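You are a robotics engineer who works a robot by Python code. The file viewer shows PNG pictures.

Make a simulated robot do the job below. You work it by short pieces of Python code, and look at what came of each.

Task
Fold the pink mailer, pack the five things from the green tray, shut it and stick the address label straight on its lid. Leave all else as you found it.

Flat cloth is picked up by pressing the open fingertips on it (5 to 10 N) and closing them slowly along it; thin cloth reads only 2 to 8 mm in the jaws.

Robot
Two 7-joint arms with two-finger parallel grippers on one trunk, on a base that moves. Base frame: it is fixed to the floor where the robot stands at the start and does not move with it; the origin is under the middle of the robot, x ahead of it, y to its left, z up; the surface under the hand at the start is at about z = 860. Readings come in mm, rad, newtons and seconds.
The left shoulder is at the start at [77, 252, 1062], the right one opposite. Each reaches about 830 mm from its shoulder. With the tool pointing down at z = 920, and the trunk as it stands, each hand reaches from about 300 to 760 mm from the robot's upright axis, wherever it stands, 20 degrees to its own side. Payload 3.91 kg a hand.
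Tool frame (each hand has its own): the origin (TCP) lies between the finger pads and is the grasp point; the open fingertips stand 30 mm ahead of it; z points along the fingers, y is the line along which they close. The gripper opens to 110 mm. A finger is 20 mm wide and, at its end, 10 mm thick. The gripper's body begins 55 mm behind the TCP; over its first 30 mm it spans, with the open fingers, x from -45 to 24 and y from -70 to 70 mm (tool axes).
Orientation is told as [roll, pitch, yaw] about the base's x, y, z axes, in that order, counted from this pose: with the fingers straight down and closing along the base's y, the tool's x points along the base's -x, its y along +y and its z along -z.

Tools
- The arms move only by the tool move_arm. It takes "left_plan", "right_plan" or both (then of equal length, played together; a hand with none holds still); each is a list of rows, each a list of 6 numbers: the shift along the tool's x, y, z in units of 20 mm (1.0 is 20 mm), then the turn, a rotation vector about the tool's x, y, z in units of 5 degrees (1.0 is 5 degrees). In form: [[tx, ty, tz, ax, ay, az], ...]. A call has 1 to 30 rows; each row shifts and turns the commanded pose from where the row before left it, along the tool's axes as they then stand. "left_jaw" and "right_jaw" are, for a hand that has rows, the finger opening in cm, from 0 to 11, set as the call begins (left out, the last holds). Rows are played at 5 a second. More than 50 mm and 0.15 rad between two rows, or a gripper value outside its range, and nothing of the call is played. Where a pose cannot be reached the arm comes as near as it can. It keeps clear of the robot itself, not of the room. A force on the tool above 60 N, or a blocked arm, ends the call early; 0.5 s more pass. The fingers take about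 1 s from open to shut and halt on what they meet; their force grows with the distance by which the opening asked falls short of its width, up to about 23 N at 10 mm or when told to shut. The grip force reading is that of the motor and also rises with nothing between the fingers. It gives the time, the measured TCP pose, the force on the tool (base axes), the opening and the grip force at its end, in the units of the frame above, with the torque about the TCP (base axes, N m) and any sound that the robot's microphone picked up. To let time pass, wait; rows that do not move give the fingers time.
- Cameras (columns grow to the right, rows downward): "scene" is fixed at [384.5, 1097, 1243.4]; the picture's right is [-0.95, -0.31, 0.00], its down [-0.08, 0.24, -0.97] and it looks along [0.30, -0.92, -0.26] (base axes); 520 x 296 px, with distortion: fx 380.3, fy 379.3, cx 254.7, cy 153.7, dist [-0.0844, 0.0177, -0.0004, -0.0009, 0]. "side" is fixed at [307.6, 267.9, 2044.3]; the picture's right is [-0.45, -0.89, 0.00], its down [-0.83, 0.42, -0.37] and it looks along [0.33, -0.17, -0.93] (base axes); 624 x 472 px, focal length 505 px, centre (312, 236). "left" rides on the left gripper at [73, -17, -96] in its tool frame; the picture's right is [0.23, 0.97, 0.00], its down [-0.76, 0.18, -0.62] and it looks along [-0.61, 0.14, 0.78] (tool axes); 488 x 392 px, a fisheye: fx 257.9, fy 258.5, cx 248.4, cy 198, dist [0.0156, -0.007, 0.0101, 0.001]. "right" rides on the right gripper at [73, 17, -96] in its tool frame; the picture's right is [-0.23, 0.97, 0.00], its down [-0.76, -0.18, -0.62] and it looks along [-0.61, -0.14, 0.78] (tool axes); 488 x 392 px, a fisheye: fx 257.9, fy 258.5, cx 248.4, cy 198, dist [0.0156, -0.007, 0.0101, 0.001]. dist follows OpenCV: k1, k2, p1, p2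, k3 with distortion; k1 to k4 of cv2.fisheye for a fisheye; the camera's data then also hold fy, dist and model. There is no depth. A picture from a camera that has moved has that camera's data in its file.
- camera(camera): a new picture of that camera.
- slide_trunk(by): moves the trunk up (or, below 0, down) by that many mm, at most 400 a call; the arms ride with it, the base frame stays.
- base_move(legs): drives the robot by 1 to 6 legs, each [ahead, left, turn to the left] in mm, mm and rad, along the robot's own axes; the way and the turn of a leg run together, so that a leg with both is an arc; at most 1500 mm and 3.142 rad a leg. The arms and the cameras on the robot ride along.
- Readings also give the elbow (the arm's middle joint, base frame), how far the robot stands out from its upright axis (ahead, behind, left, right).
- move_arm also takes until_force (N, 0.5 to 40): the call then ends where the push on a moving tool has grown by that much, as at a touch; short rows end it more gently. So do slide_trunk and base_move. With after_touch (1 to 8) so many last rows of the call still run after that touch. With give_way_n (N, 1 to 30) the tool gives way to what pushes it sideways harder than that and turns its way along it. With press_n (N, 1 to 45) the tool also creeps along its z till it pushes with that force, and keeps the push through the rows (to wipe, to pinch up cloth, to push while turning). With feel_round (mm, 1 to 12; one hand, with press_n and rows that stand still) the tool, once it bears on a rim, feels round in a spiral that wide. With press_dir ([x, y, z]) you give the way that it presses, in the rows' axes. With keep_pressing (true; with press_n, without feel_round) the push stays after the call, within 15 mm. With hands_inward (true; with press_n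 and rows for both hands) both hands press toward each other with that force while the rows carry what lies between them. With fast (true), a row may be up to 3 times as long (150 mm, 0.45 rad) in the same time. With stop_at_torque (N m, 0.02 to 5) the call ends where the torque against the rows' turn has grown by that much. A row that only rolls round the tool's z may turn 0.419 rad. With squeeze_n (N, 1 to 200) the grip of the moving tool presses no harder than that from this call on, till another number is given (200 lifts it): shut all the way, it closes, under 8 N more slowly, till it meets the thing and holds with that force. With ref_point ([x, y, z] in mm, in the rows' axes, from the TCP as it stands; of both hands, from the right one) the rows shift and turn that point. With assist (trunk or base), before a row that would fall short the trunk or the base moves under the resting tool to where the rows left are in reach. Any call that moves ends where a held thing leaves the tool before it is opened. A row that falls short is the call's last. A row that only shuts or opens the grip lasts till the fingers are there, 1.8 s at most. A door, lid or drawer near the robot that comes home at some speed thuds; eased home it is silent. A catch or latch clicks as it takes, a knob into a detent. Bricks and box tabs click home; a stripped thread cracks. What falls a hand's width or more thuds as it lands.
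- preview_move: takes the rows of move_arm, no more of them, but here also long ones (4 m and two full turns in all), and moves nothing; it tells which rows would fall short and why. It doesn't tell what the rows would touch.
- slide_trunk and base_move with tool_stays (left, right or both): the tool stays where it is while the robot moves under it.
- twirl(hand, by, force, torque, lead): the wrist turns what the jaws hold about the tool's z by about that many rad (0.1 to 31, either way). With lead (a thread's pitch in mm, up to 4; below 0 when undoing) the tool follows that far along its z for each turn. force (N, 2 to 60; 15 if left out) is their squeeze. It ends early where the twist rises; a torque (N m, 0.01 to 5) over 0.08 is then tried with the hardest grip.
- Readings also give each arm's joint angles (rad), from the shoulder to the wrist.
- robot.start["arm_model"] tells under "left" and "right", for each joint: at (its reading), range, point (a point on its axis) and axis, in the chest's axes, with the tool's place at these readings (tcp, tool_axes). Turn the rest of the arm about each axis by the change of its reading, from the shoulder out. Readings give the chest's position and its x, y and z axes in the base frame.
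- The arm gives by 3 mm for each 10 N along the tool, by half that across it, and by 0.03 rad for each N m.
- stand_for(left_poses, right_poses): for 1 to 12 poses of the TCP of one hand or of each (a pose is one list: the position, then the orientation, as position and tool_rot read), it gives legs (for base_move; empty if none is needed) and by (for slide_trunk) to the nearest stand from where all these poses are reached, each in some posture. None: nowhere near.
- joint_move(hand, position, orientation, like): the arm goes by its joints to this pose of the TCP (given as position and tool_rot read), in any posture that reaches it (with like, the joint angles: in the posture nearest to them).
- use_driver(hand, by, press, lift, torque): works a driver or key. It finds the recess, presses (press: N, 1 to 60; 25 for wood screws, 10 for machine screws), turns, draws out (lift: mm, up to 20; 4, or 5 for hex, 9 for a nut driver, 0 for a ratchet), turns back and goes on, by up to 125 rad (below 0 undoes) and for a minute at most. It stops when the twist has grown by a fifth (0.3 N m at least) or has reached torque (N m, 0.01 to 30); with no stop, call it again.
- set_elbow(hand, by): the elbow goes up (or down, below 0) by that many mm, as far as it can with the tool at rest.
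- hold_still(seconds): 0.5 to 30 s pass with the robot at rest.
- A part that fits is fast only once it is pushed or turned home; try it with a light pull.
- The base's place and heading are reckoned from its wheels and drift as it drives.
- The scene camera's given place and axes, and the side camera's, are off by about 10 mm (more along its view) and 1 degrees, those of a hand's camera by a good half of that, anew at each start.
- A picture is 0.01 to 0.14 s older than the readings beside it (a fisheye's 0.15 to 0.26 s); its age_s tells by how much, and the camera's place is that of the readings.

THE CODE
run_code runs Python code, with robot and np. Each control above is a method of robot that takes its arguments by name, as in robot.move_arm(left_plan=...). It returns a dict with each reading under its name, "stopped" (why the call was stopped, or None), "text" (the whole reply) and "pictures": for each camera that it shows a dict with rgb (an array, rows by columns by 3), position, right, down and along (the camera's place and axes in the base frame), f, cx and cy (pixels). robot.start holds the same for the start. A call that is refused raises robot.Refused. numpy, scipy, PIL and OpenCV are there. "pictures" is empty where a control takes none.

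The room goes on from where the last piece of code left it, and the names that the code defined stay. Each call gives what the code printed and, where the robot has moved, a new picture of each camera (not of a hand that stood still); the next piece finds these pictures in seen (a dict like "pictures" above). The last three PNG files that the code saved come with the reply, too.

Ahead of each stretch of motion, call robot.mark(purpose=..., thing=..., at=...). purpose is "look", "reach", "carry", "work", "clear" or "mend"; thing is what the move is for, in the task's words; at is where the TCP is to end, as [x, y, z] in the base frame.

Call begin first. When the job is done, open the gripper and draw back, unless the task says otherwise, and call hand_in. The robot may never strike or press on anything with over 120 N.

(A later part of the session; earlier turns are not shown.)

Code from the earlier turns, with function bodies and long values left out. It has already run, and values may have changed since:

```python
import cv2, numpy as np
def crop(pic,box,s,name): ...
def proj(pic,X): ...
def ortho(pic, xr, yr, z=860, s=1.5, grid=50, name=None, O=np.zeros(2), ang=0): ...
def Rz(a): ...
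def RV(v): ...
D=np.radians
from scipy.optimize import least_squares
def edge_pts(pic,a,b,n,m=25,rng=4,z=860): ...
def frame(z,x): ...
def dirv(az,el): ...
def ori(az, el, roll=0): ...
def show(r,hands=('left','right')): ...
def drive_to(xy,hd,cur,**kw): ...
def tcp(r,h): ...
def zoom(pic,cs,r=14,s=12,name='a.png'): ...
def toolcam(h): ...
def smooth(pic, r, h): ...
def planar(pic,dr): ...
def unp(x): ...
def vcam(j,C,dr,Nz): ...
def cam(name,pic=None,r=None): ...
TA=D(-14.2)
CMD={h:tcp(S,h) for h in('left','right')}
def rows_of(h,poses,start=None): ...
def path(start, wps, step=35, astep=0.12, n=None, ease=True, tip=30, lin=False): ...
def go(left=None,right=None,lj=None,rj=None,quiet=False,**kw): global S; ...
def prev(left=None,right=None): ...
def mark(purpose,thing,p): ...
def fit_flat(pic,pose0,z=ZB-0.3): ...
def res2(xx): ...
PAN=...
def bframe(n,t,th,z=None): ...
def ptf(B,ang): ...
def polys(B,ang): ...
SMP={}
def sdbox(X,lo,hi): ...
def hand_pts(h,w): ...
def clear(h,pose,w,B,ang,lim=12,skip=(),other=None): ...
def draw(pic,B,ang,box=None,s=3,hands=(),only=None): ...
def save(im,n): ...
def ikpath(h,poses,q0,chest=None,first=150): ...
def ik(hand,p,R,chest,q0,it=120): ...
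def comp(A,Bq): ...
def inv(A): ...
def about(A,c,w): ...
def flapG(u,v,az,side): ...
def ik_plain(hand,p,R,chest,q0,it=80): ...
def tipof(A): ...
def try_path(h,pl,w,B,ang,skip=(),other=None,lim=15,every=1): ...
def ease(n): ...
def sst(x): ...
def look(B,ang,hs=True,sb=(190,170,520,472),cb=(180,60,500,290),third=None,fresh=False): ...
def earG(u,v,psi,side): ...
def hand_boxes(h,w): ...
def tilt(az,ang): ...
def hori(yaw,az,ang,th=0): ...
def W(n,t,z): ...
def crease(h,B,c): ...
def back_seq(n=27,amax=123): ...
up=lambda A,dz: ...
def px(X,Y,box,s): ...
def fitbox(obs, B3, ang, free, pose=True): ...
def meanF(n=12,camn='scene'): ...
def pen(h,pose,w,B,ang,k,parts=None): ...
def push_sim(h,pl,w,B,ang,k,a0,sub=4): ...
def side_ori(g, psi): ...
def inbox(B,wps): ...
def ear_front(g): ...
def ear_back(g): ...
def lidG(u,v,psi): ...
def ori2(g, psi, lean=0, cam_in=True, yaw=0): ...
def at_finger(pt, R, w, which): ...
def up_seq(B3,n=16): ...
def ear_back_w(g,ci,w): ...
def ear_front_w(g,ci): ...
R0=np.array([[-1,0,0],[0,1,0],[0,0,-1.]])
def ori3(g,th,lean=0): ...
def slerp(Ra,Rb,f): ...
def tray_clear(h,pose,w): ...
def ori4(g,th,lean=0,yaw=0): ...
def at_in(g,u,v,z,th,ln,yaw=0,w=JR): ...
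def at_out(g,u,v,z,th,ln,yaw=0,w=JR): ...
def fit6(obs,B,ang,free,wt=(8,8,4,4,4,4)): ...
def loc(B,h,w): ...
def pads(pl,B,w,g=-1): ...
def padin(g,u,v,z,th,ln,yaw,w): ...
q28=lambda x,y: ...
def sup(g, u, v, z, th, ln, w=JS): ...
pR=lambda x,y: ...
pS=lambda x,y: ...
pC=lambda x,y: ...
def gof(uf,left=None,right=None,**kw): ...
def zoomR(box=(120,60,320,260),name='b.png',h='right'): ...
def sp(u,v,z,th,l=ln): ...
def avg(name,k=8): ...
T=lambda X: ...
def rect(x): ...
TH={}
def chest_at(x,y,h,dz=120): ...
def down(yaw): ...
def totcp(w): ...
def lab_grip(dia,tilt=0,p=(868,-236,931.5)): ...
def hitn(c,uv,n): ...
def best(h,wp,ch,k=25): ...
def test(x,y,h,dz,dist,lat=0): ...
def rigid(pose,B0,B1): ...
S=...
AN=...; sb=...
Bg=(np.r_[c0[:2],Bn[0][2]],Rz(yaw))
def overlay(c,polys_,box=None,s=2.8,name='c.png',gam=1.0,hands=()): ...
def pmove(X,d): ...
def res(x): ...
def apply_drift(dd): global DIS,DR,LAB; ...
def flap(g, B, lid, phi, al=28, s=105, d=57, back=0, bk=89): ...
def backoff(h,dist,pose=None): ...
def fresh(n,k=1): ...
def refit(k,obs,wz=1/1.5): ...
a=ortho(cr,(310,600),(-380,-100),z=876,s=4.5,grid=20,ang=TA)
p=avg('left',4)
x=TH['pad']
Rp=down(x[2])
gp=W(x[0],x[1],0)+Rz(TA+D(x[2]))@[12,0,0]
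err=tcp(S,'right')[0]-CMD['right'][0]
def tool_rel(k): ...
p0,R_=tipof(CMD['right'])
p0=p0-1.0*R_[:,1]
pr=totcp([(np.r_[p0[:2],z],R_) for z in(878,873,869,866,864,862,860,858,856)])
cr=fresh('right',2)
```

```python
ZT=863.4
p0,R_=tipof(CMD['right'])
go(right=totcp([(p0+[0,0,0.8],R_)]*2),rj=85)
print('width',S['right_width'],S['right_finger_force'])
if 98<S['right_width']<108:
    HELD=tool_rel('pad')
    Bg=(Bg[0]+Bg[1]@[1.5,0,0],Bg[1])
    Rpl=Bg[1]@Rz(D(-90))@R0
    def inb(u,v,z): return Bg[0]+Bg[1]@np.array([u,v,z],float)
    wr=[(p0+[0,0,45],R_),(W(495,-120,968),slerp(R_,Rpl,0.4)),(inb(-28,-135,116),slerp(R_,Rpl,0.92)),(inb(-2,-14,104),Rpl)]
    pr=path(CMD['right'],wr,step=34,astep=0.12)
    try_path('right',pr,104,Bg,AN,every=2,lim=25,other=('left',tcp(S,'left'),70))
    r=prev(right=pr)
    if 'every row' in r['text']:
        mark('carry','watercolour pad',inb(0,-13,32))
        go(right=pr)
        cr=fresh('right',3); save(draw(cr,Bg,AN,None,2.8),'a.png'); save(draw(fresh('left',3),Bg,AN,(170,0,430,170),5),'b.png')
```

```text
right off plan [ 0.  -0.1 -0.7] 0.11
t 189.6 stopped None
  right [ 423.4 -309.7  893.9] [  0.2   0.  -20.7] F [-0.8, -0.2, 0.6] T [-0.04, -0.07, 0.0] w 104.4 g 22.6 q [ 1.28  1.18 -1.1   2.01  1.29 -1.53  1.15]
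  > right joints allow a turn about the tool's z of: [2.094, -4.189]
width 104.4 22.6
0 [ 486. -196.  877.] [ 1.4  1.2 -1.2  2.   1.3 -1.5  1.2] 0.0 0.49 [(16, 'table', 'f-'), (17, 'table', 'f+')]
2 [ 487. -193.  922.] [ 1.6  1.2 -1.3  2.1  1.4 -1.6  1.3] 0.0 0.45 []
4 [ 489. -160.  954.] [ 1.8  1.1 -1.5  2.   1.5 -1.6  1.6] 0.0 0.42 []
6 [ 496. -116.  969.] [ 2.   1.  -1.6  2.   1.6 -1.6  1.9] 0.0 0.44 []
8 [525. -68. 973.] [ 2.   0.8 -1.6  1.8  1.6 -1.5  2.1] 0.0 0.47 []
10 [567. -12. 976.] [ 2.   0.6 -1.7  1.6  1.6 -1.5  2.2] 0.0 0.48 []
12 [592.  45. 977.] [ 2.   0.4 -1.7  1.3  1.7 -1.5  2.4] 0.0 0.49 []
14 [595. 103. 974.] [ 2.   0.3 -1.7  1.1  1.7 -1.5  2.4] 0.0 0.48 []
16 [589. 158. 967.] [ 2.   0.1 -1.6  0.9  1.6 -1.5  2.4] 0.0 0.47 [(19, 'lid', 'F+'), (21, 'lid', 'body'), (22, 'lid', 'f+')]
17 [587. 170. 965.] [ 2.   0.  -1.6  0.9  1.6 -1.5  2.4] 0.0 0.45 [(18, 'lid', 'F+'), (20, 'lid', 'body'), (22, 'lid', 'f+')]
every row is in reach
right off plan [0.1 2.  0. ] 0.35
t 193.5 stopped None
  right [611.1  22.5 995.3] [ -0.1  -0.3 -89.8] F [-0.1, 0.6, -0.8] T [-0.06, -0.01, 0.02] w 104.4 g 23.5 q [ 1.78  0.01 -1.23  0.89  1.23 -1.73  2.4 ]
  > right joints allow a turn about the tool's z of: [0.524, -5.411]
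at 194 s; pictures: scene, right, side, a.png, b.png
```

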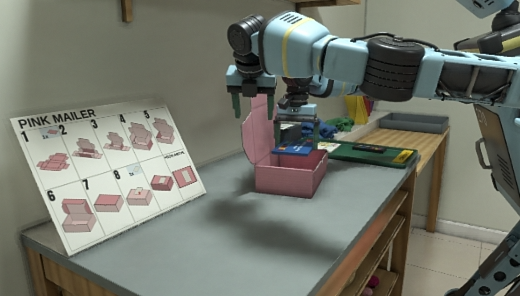

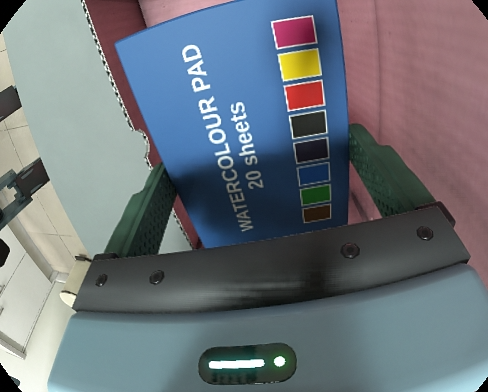

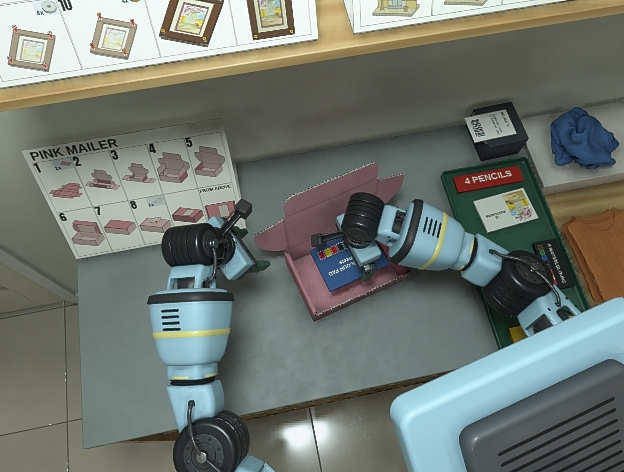

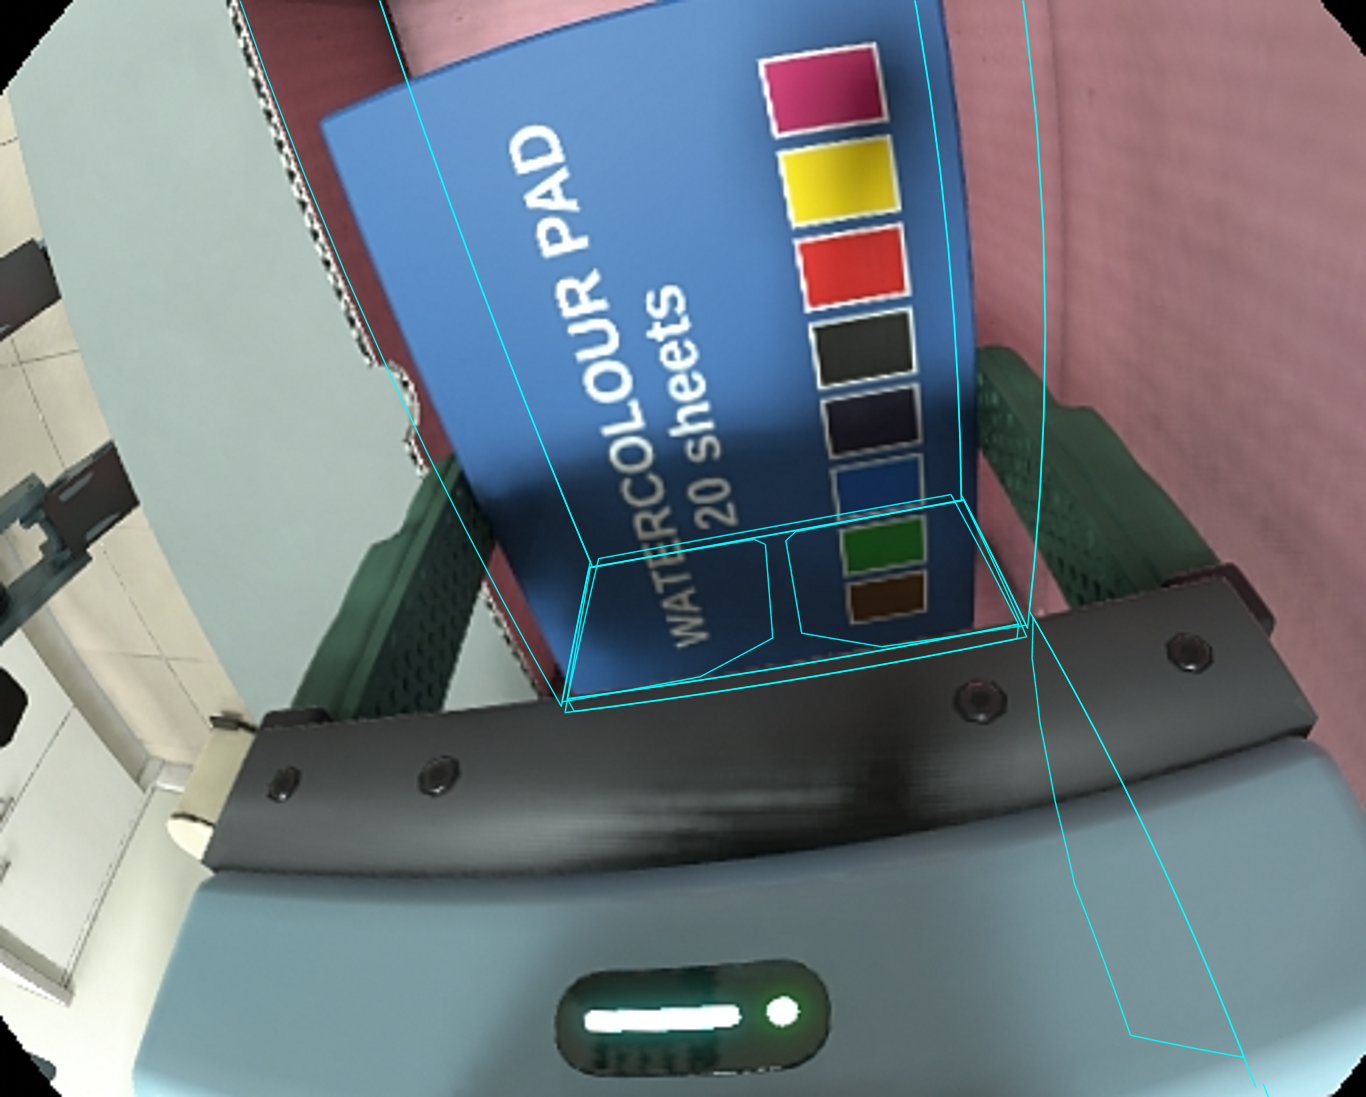

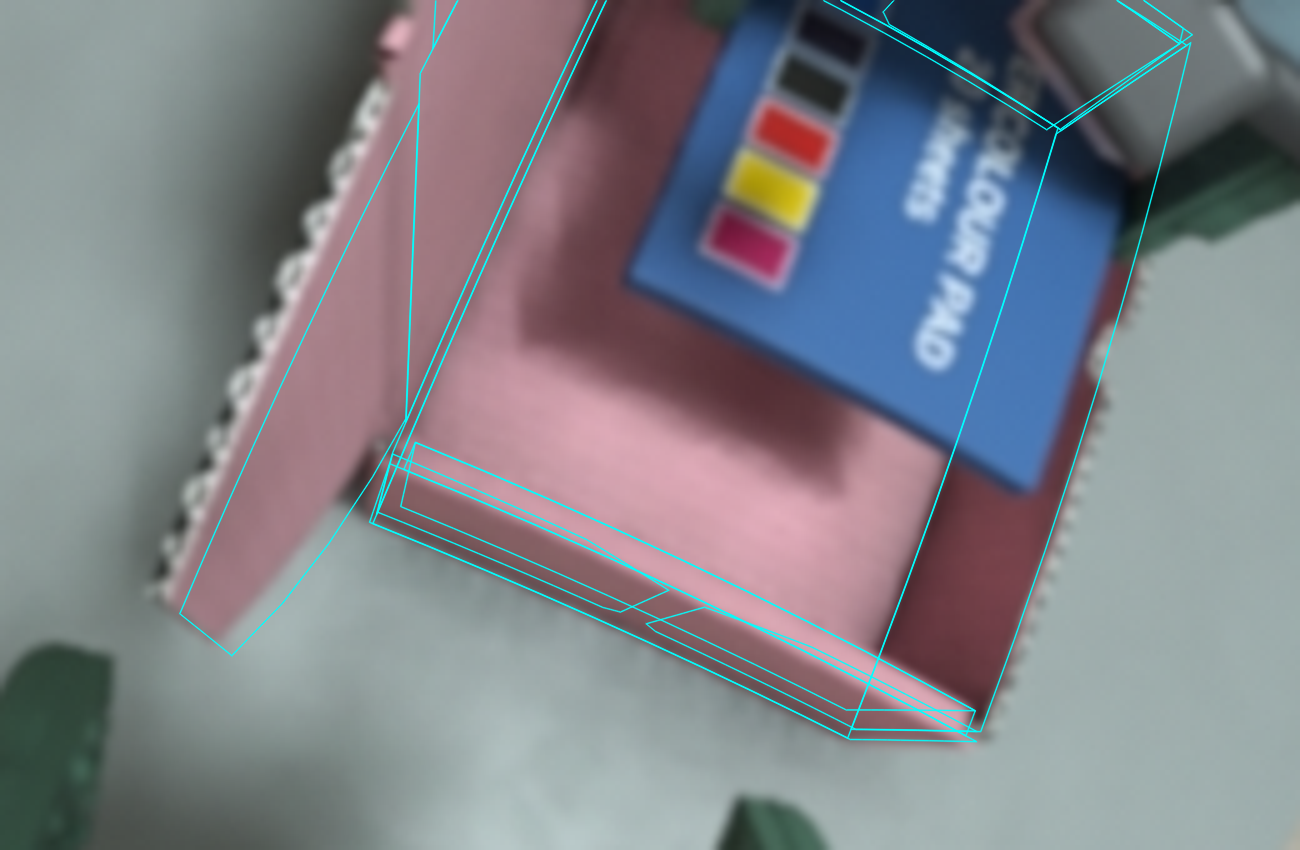

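```python
AN.update(front=87.5,back=87.5,lid=-2.5)
pr=path(CMD['right'],[(inb(1,-14,60),Rpl),(np.r_[inb(1.5,-14,0)[:2],864.0],Rpl)],step=20)
go(right=pr); loc(Bg,'right',104); print(tipof(tcp(S,'right'))[0].round(1))
cr=fresh('right',2); save(draw(cr,Bg,AN,None,2.8),'a.png')
```

```text
right off plan [-0.4  0.2 -1.6] 0.09
t 195.6 stopped None
  right [613.7  20.9 892.4] [  0.1  -0.1 -89.7] F [-0.5, 0.4, 4.6] T [-0.28, 0.01, -0.04] w 104.4 g 22.6 q [ 1.66 -0.01 -1.3   0.79  1.17 -1.56  2.34]
  > right joints allow a turn about the tool's z of: [0.698, -5.236]
right tip [  1.2 -13.7   1.1] pads [-50.8 -13.8   1. ] [ 53.2 -13.7   1.2] z [ 0. -0. -1.]
[613.7  20.9 862.4]
at 196 s; pictures: scene, right, side, a.png
```

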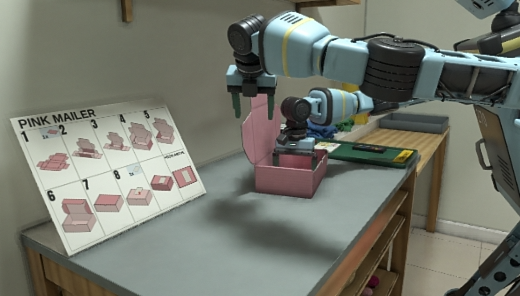

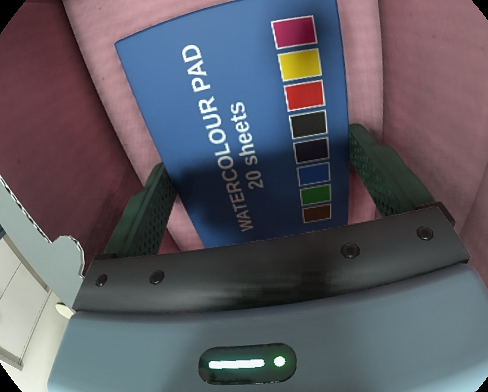

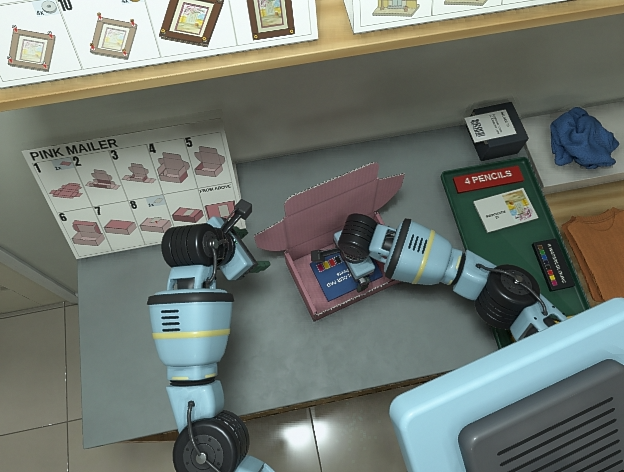

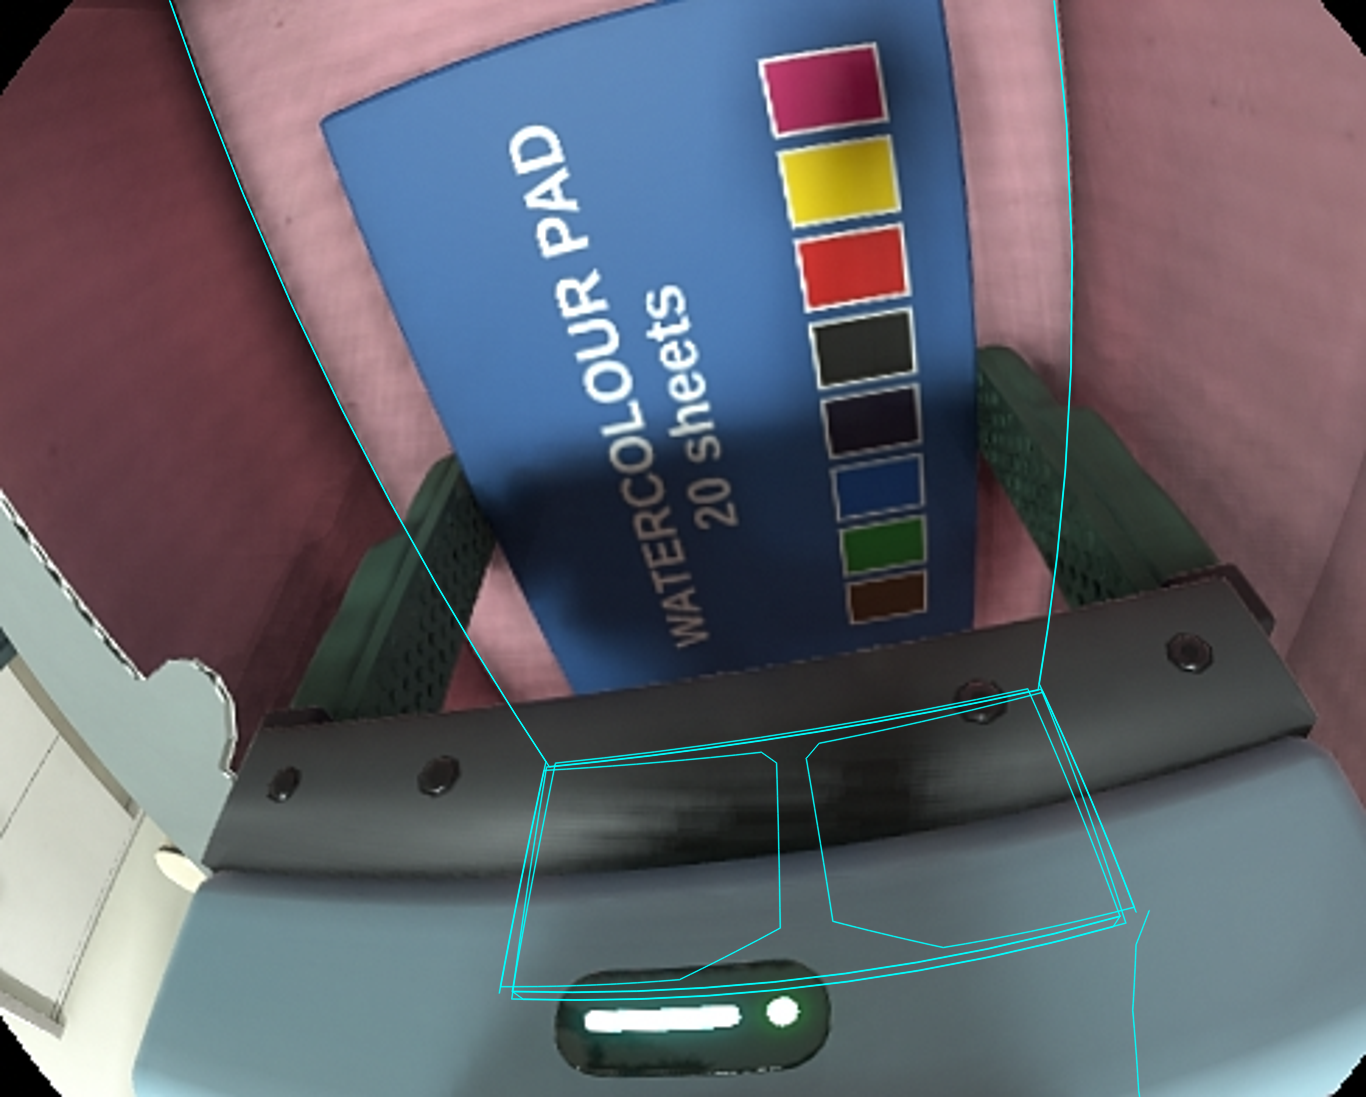

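```python
def leave_to(k,yaw_off,jaw,open_to,zup=903,off=(0,0),via=None):
    # let go in the box, lift out, then go over thing k
    p0,R_=tipof(CMD['right']); x=TH[k]; Rk=down(x[2]+yaw_off); g0=W(x[0],x[1],zup)+Rz(TA+D(x[2]))@[off[0],off[1],0]
    top=np.r_[p0[:2],962]
    a=[(CMD['right'][0]+[0,0,1],R_)]*1+path((CMD['right'][0]+[0,0,1],R_),[(top,R_)],n=5)
    mid=via if via is not None else inb(-20,-175,112)
    b=path(a[-1],[(mid,slerp(R_,Rk,0.4)),(g0+[0,0,35]+(mid-g0)*[.12,.12,0],slerp(R_,Rk,0.92)),(g0,Rk)],step=38,astep=0.125)
    r=prev(right=a+b)
    if 'every row' not in r['text']: return None
    mark('clear',LASTTHING,a[-1][0]); go(right=a,rj=open_to,quiet=True); print('F',S['right_contact_force'],S['stopped'])
    mark('reach',k,np.r_[g0[:2],895]); go(right=b,rj=jaw)
    return fresh('right',3)
LASTTHING='watercolour pad'
cr=leave_to('postcards',-90,103,110)
overlay(cr,[rect(v) for v in TH.values()],None,2.8,'a.png',gam=0.8)
save(draw(fresh('side',3),Bg,AN,sb,6),'b.png')
```

```text
every row is in reach
F [-1.1, -0.3, 1.0] None
right off plan [-0.2  1.4 -1.1] 0.31
t 200.5 stopped None
  right [ 583.9 -409.1  931.9] [  0.1  -0.2 -98.4] F [0.1, 0.6, -0.3] T [-0.03, 0.0, 0.0] w 102.9 g 0.1 q [ 1.6   0.9  -1.16  1.16  1.32 -1.61  1.95]
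  > right joints allow a turn about the tool's z of: [1.047, -4.887]
at 201 s; pictures: scene, right, side, a.png, b.png
```

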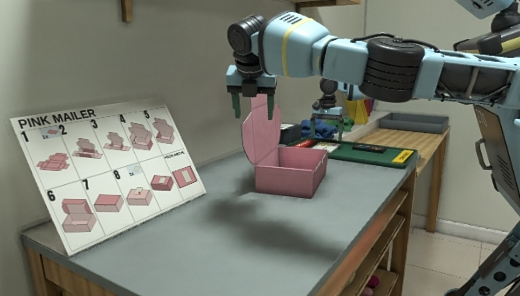

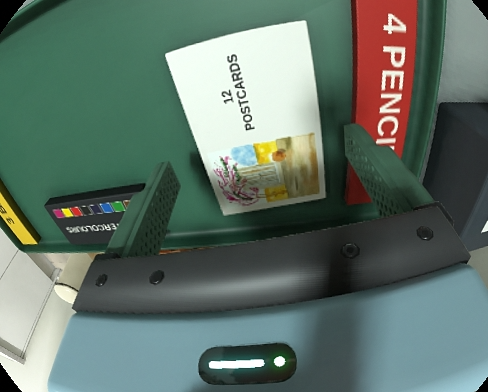

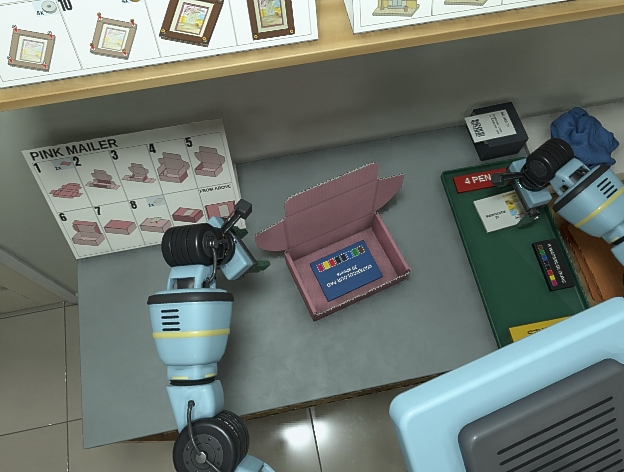

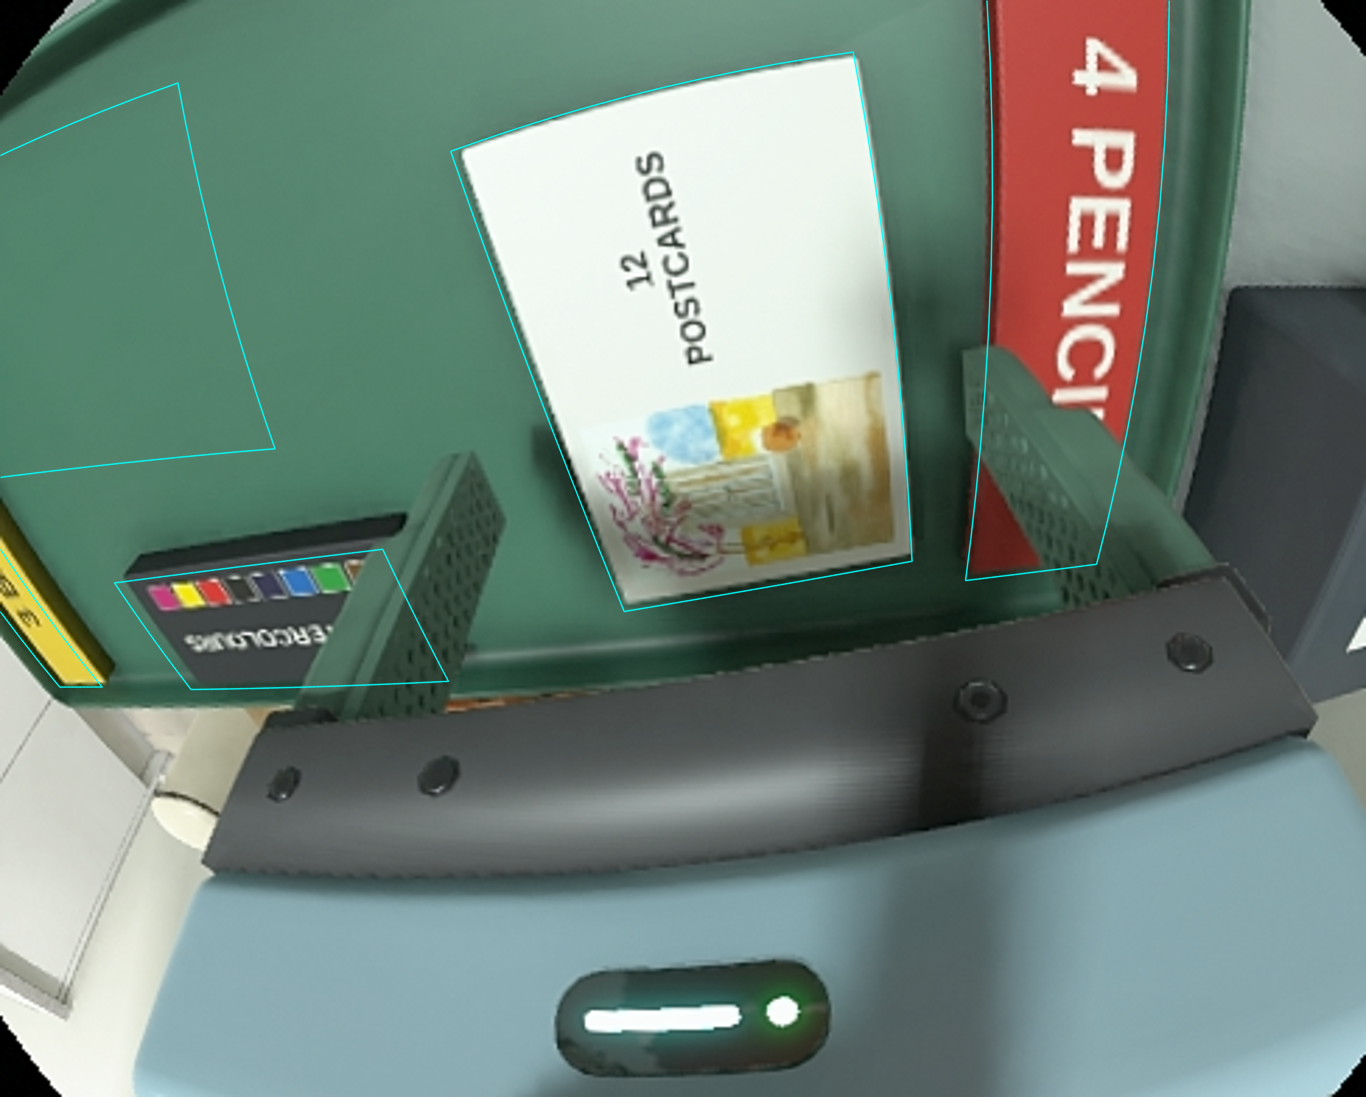

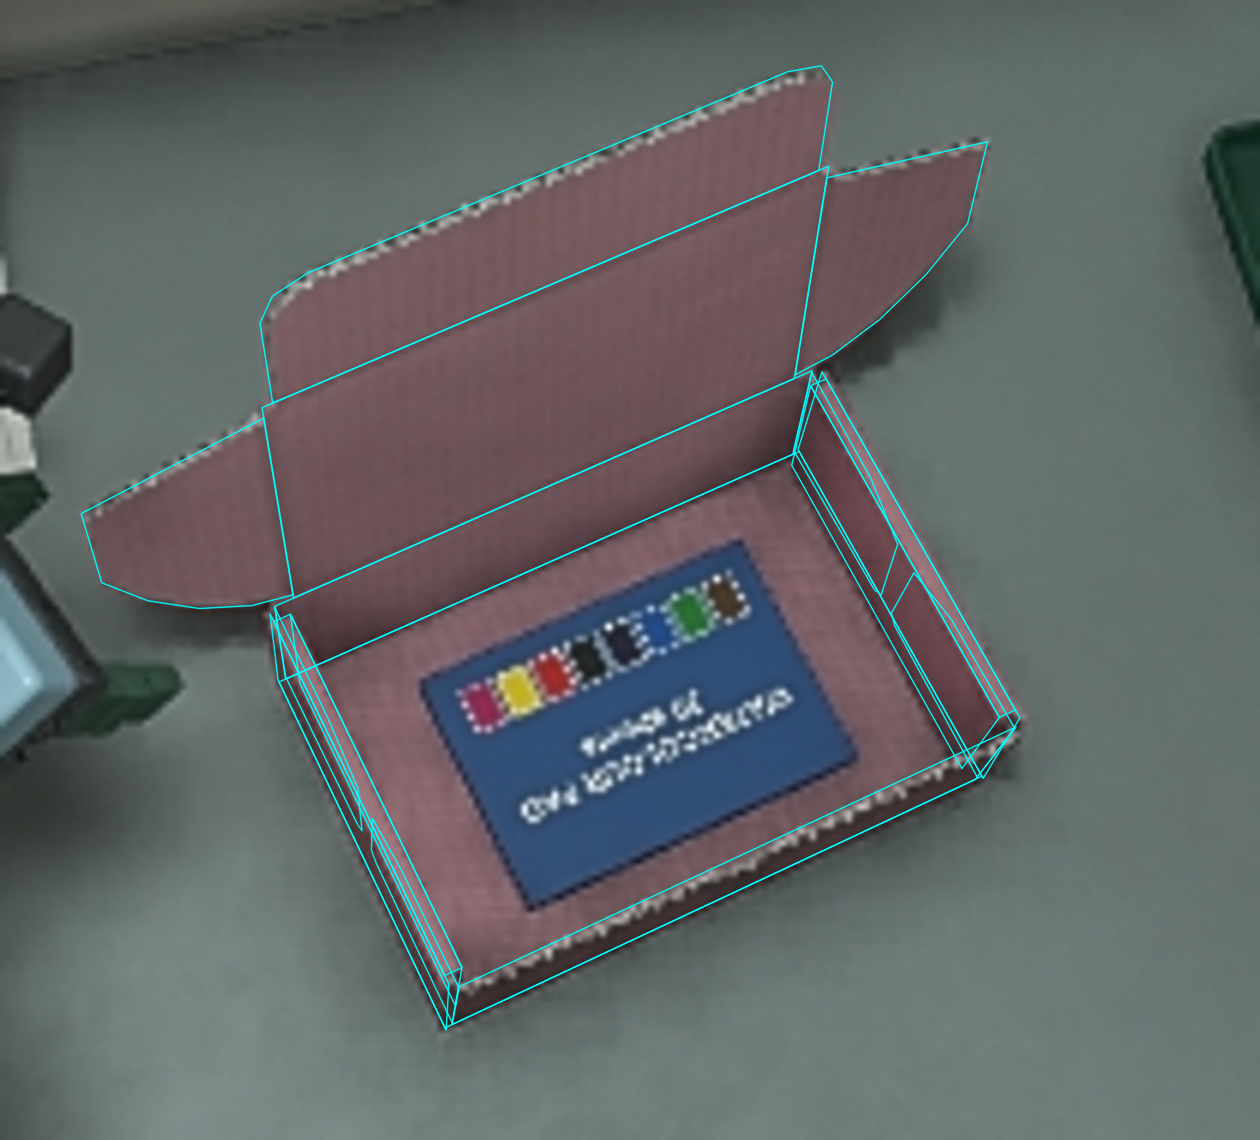

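```python
refit('postcards',[(cr,0,q28(462,152)),(cr,1,q28(627,602)),(cr,2,q28(911,555)),(cr,3,q28(857,56))])
del TH['pad']
def grab(k,yaw_off,ztip,width,off=(0,0),n=5):
    x=TH[k]; Rk=down(x[2]+yaw_off); g0=W(x[0],x[1],ztip)+Rz(TA+D(x[2]))@[off[0],off[1],0]
    err=tcp(S,'right')[0]-CMD['right'][0]; err[2]=-1.0
    go(right=path(CMD['right'],[(g0-err,Rk)],n=n),quiet=True)
    p=tipof(tcp(S,'right'))[0]; print('tip',T(p),'F',S['right_contact_force'],S['stopped'])
    if S['right_contact_force'][2]>6 or p[2]>ztip+2.5: return False
    lift=0.8 if S['right_contact_force'][2]>1.5 else 0
    go(right=[(CMD['right'][0]+[0,0,lift],CMD['right'][1])]*2,rj=max(width-20,0),quiet=True)
    print('width',S['right_width'],'grip',S['right_finger_force'],'tip',T(tipof(tcp(S,'right'))[0]),'F',S['right_contact_force'])
    return abs(S['right_width']-width)<6
def carry(k,name,u,v,ztip,via=None,zhi=966):
    global LASTTHING
    p0,R_=tipof(CMD['right']); mid=via if via is not None else inb(-24,-170,112)
    wr=[(p0+[0,0,42],R_),(mid,slerp(R_,Rpl,0.85)),(np.r_[inb(u-3,v-22,0)[:2],zhi+2],Rpl),(np.r_[inb(u,v,0)[:2],zhi-22],Rpl),(np.r_[inb(u,v,0)[:2],ztip+14],Rpl),(np.r_[inb(u,v,0)[:2],ztip],Rpl)]
    pr=path(CMD['right'],wr,step=32,astep=0.12)
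    return pr
ok=grab('postcards',-90,864.2,89)
print(ok,tool_rel('postcards'))
pr=carry('postcards','postcards',2,-1.5,875.3)
try_path('right',pr,90,Bg,AN,every=1,lim=20)
def held_clear(pr,rel,th):
    # least distance from the held thing to the box's panels
    Tt=ptf(Bg,AN); lo=np.r_[rel[:,:2].min(0),rel[:,2].mean()+30]; hi=np.r_[rel[:,:2].max(0),rel[:,2].mean()+30+th]; out=[]
    for p,R in pr:
        out.append(min((round(float(sdbox((Tt[k][0]+SMP[k]@Tt[k][1].T-p)@R,lo,hi).min()-1.3)),k) for k in PAN if k!='bot'))
    return out
print(held_clear(pr,tool_rel('postcards'),9))
```

```text
postcards [ 667.7 -254.     5.4   87.6  136.7  871.2] [-0.2, -0.4, -0.0, 0.5, 0.2, -0.2, -0.1, 0.3]
tip [ 668.6 -255.8  865.4] F [0.2, -0.3, 0.2] None
width 89.1 grip 22.6 tip [ 668.5 -255.9  865.6] F [0.6, 0.0, 0.7]
True [[ 70.3 -44.5  -6. ]
 [-66.4 -44.3  -5.2]
 [-66.3  43.2  -5.2]
 [ 70.4  43.   -6. ]]
0 [ 668. -255.  877.] [ 1.6  0.9 -1.3  1.1  1.4 -1.5  1.9] 0.0 0.48 [(17, 'table', 'f+'), (17, 'table', 'f-')]
1 [ 668. -255.  901.] [ 1.7  0.9 -1.3  1.1  1.4 -1.5  2. ] 0.0 0.47 []
2 [ 667. -253.  916.] [ 1.8  0.9 -1.4  1.2  1.5 -1.5  2. ] 0.0 0.47 []
3 [ 664. -240.  928.] [ 1.8  0.9 -1.5  1.2  1.5 -1.5  2. ] 0.0 0.46 []
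4 [ 659. -218.  939.] [ 1.9  0.9 -1.5  1.2  1.5 -1.5  2. ] 0.0 0.46 []
5 [ 652. -190.  948.] [ 1.9  0.9 -1.5  1.3  1.5 -1.6  2.1] 0.0 0.46 []
6 [ 644. -156.  956.] [ 1.9  0.8 -1.6  1.3  1.6 -1.6  2.2] 0.0 0.46 []
7 [ 635. -120.  962.] [ 2.   0.8 -1.6  1.4  1.6 -1.5  2.2] 0.0 0.46 []
8 [626. -82. 967.] [ 2.   0.7 -1.6  1.4  1.6 -1.5  2.3] 0.0 0.46 []
9 [618. -45. 971.] [ 2.   0.6 -1.6  1.4  1.6 -1.5  2.4] 0.0 0.47 []
10 [610. -10. 973.] [ 2.   0.6 -1.7  1.4  1.6 -1.5  2.4] 0.0 0.48 []
11 [603.  20. 973.] [ 2.   0.5 -1.7  1.3  1.6 -1.5  2.4] 0.0 0.48 []
12 [598.  51. 973.] [ 2.   0.4 -1.7  1.3  1.7 -1.5  2.5] 0.0 0.49 []
13 [595.  83. 972.] [ 2.   0.3 -1.7  1.2  1.7 -1.5  2.5] 0.0 0.49 []
14 [594. 114. 971.] [ 2.   0.2 -1.7  1.1  1.7 -1.5  2.5] 0.0 0.48 []
15 [592. 143. 970.] [ 2.   0.1 -1.7  1.   1.6 -1.5  2.4] 0.0 0.47 []
16 [589. 168. 965.] [ 2.   0.1 -1.6  0.9  1.6 -1.5  2.4] 0.0 0.45 []
17 [588. 183. 939.] [ 1.9 -0.  -1.6  0.8  1.6 -1.5  2.4] 0.0 0.4 [(17, 'lid', 'body')]
18 [588. 183. 909.] [ 1.9 -0.  -1.6  0.8  1.5 -1.5  2.4] 0.0 0.39 [(14, 'lid', 'body'), (19, 'back', 'F+'), (19, 'lid', 'F+')]
19 [588. 183. 886.] [ 1.8 -0.  -1.6  0.8  1.5 -1.5  2.4] 0.0 0.38 [(12, 'lid', 'body'), (18, 'back', 'F+'), (19, 'lid', 'F+')]
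20 [588. 183. 875.] [ 1.8 -0.  -1.6  0.8  1.4 -1.5  2.4] 0.0 0.37 [(11, 'lid', 'body'), (13, 'bot', 'f+'), (13, 'bot', 'f-')]
[(245, 'dustR'), (235, 'dustR'), (226, 'dustR'), (210, 'dustR'), (186, 'dustR'), (157, 'dustR'), (126, 'dustR'), (97, 'dustR'), (73, 'dustR'), (44, 'outR'), (28, 'outR'), (28, 'inR'), (28, 'inR'), (27, 'inR'), (26, 'inR'), (25, 'inR'), (36, 'inR'), (36, 'back'), (34, 'back'), (33, 'back'), (33, 'back')]
at 203 s; pictures: scene, right, side
```

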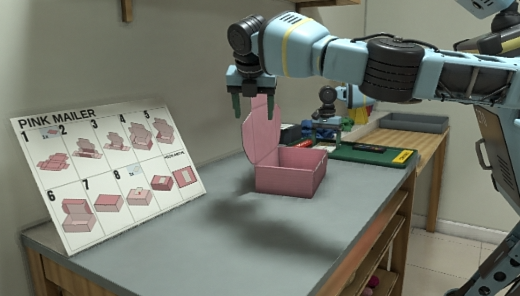

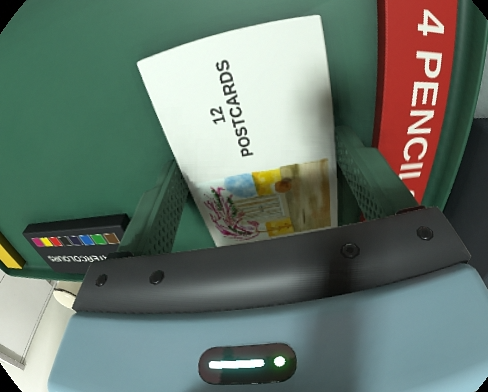

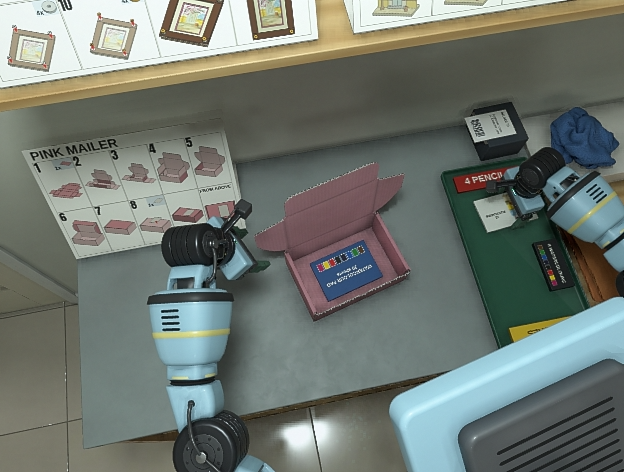

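```python
def carry(u,v,ztip,via=None,zhi=966,lift=42):
    p0,R_=tipof(CMD['right']); mid=via if via is not None else inb(-24,-170,112); xy=inb(u,v,0)[:2]
    wr=[(p0+[0,0,lift],R_),(mid,slerp(R_,Rpl,0.85)),(np.r_[inb(u-3,v-22,0)[:2],zhi+2],Rpl),(np.r_[xy,zhi-22],Rpl),(np.r_[xy,ztip+18],Rpl),(np.r_[xy,ztip+4],Rpl)]
    return path(CMD['right'],wr,step=32,astep=0.12)+totcp([(np.r_[xy,ztip],Rpl)])
pr=carry(2,-3,876.2)
r=prev(right=pr)
if 'every row' in r['text']:
    mark('carry','postcards',pr[-1][0]); go(right=pr); print(tipof(tcp(S,'right'))[0].round(1))
    LASTTHING='postcards'
    cr=fresh('right',2); save(draw(cr,Bg,AN,None,2.8),'a.png')
```

```text
every row is in reach
right off plan [ 1.5  0.2 -3.2] 0.42
t 207.3 stopped None
  right [616.   31.4 903. ] [ -0.1  -0.3 -90.1] F [0.5, 0.6, -0.7] T [0.01, 0.03, -0.03] w 89.1 g 23.3 q [ 1.69 -0.05 -1.32  0.74  1.2  -1.56  2.34]
  > right joints allow a turn about the tool's z of: [0.698, -5.236]
[616.   31.3 873. ]
at 207 s; pictures: scene, right, side, a.png
```

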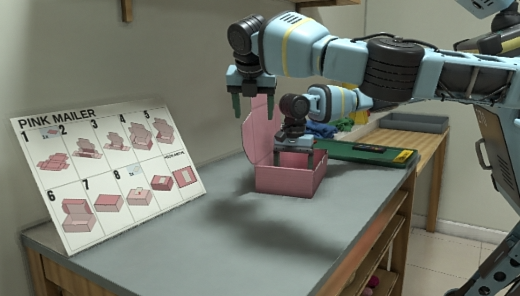

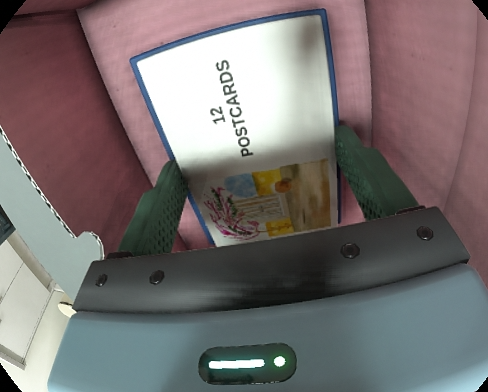

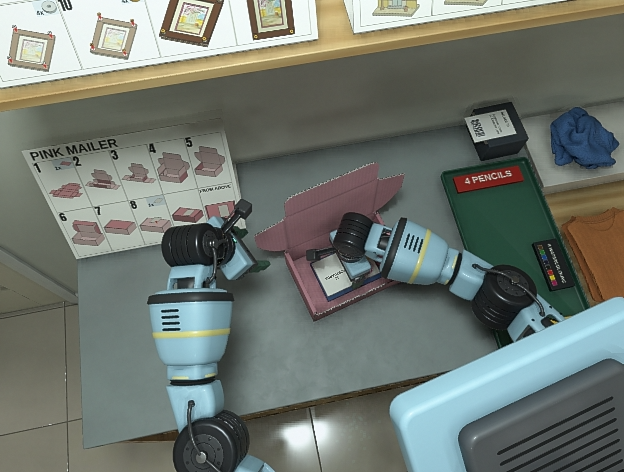

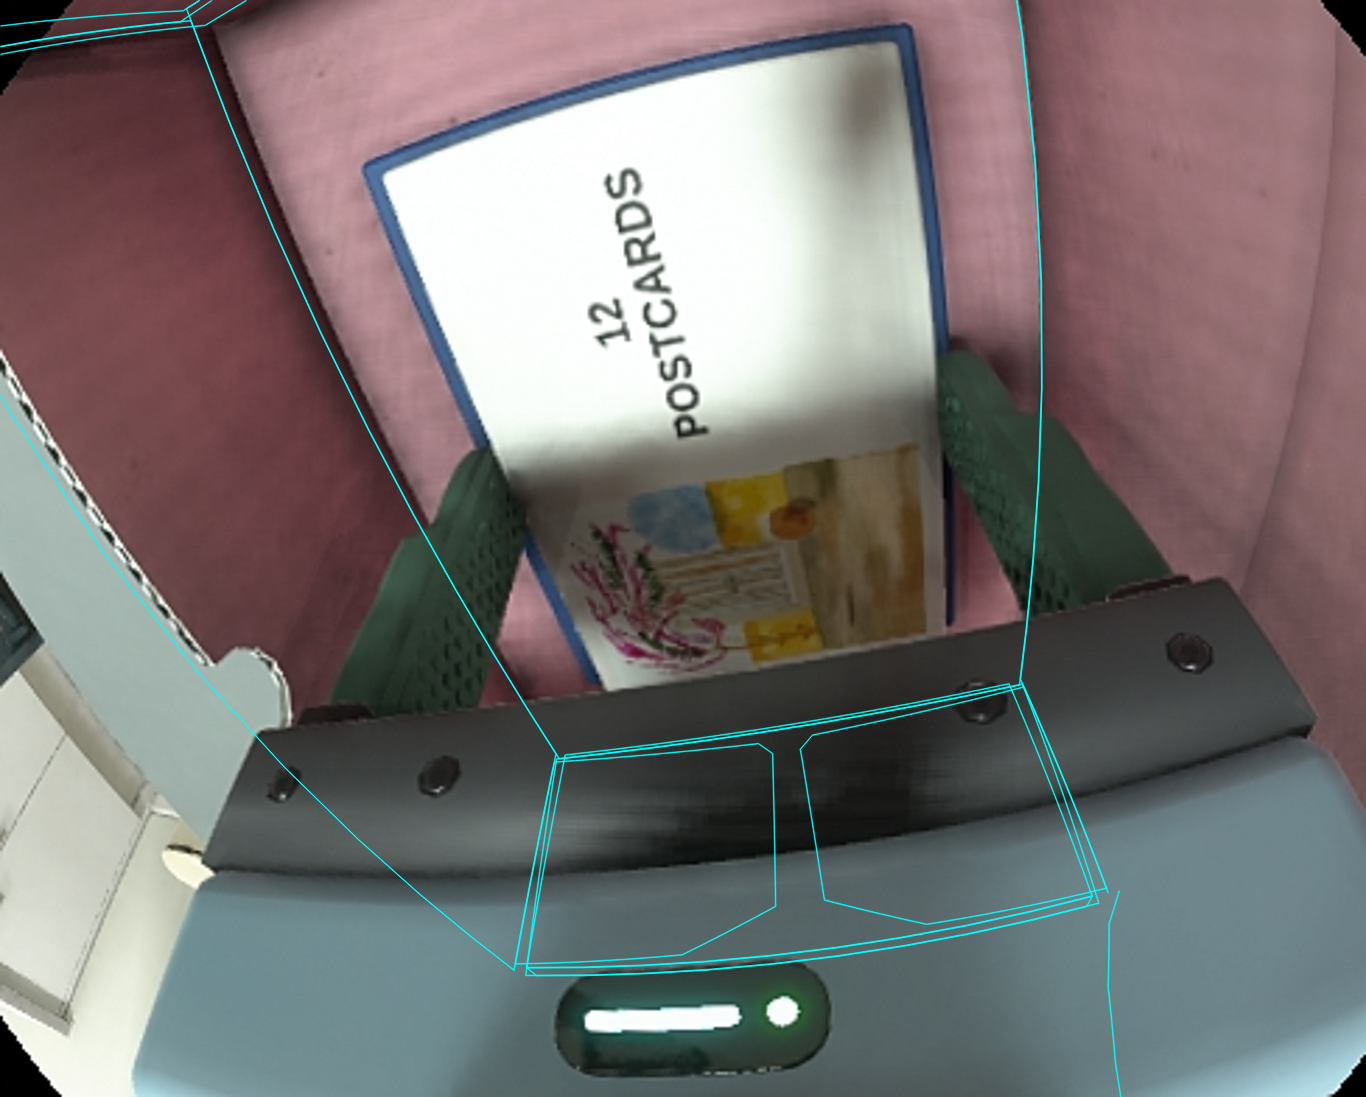

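```python
go(right=[(CMD['right'][0]+[0,0,-2],CMD['right'][1])],quiet=True); print(tipof(tcp(S,'right'))[0].round(1),S['right_contact_force'])
del TH['postcards']
TH['brushes'][0]=357.6
cr=leave_to('brushes',-90,47,100,zup=895,off=(3.5,0),via=inb(-70,-175,112))
if cr is not None:
    overlay(cr,[rect(v) for v in TH.values()],None,2.8,'a.png',gam=0.7,hands=[('right',tcp(S,'right'),S['right_width'])])
    save(draw(fresh('side',3),Bg,AN,sb,6),'b.png')
```

```text
[616.1  31.4 872.9] [0.0, -0.5, 1.5]
every row is in reach
F [-0.3, -0.9, 0.2] None
right off plan [ 0.   1.5 -0.9] 0.06
t 213.1 stopped None
  right [ 288.1 -333.5  924.1] [  -0.1    0.  -104.5] F [0.4, 0.8, -0.6] T [0.03, 0.03, 0.01] w 47.5 g 0.0 q [ 1.21  1.62 -1.14  2.46  1.35 -1.35  2.71]
  > right joints allow a turn about the tool's z of: [0.175, -5.585]
at 213 s; pictures: scene, right, side, a.png, b.png
```

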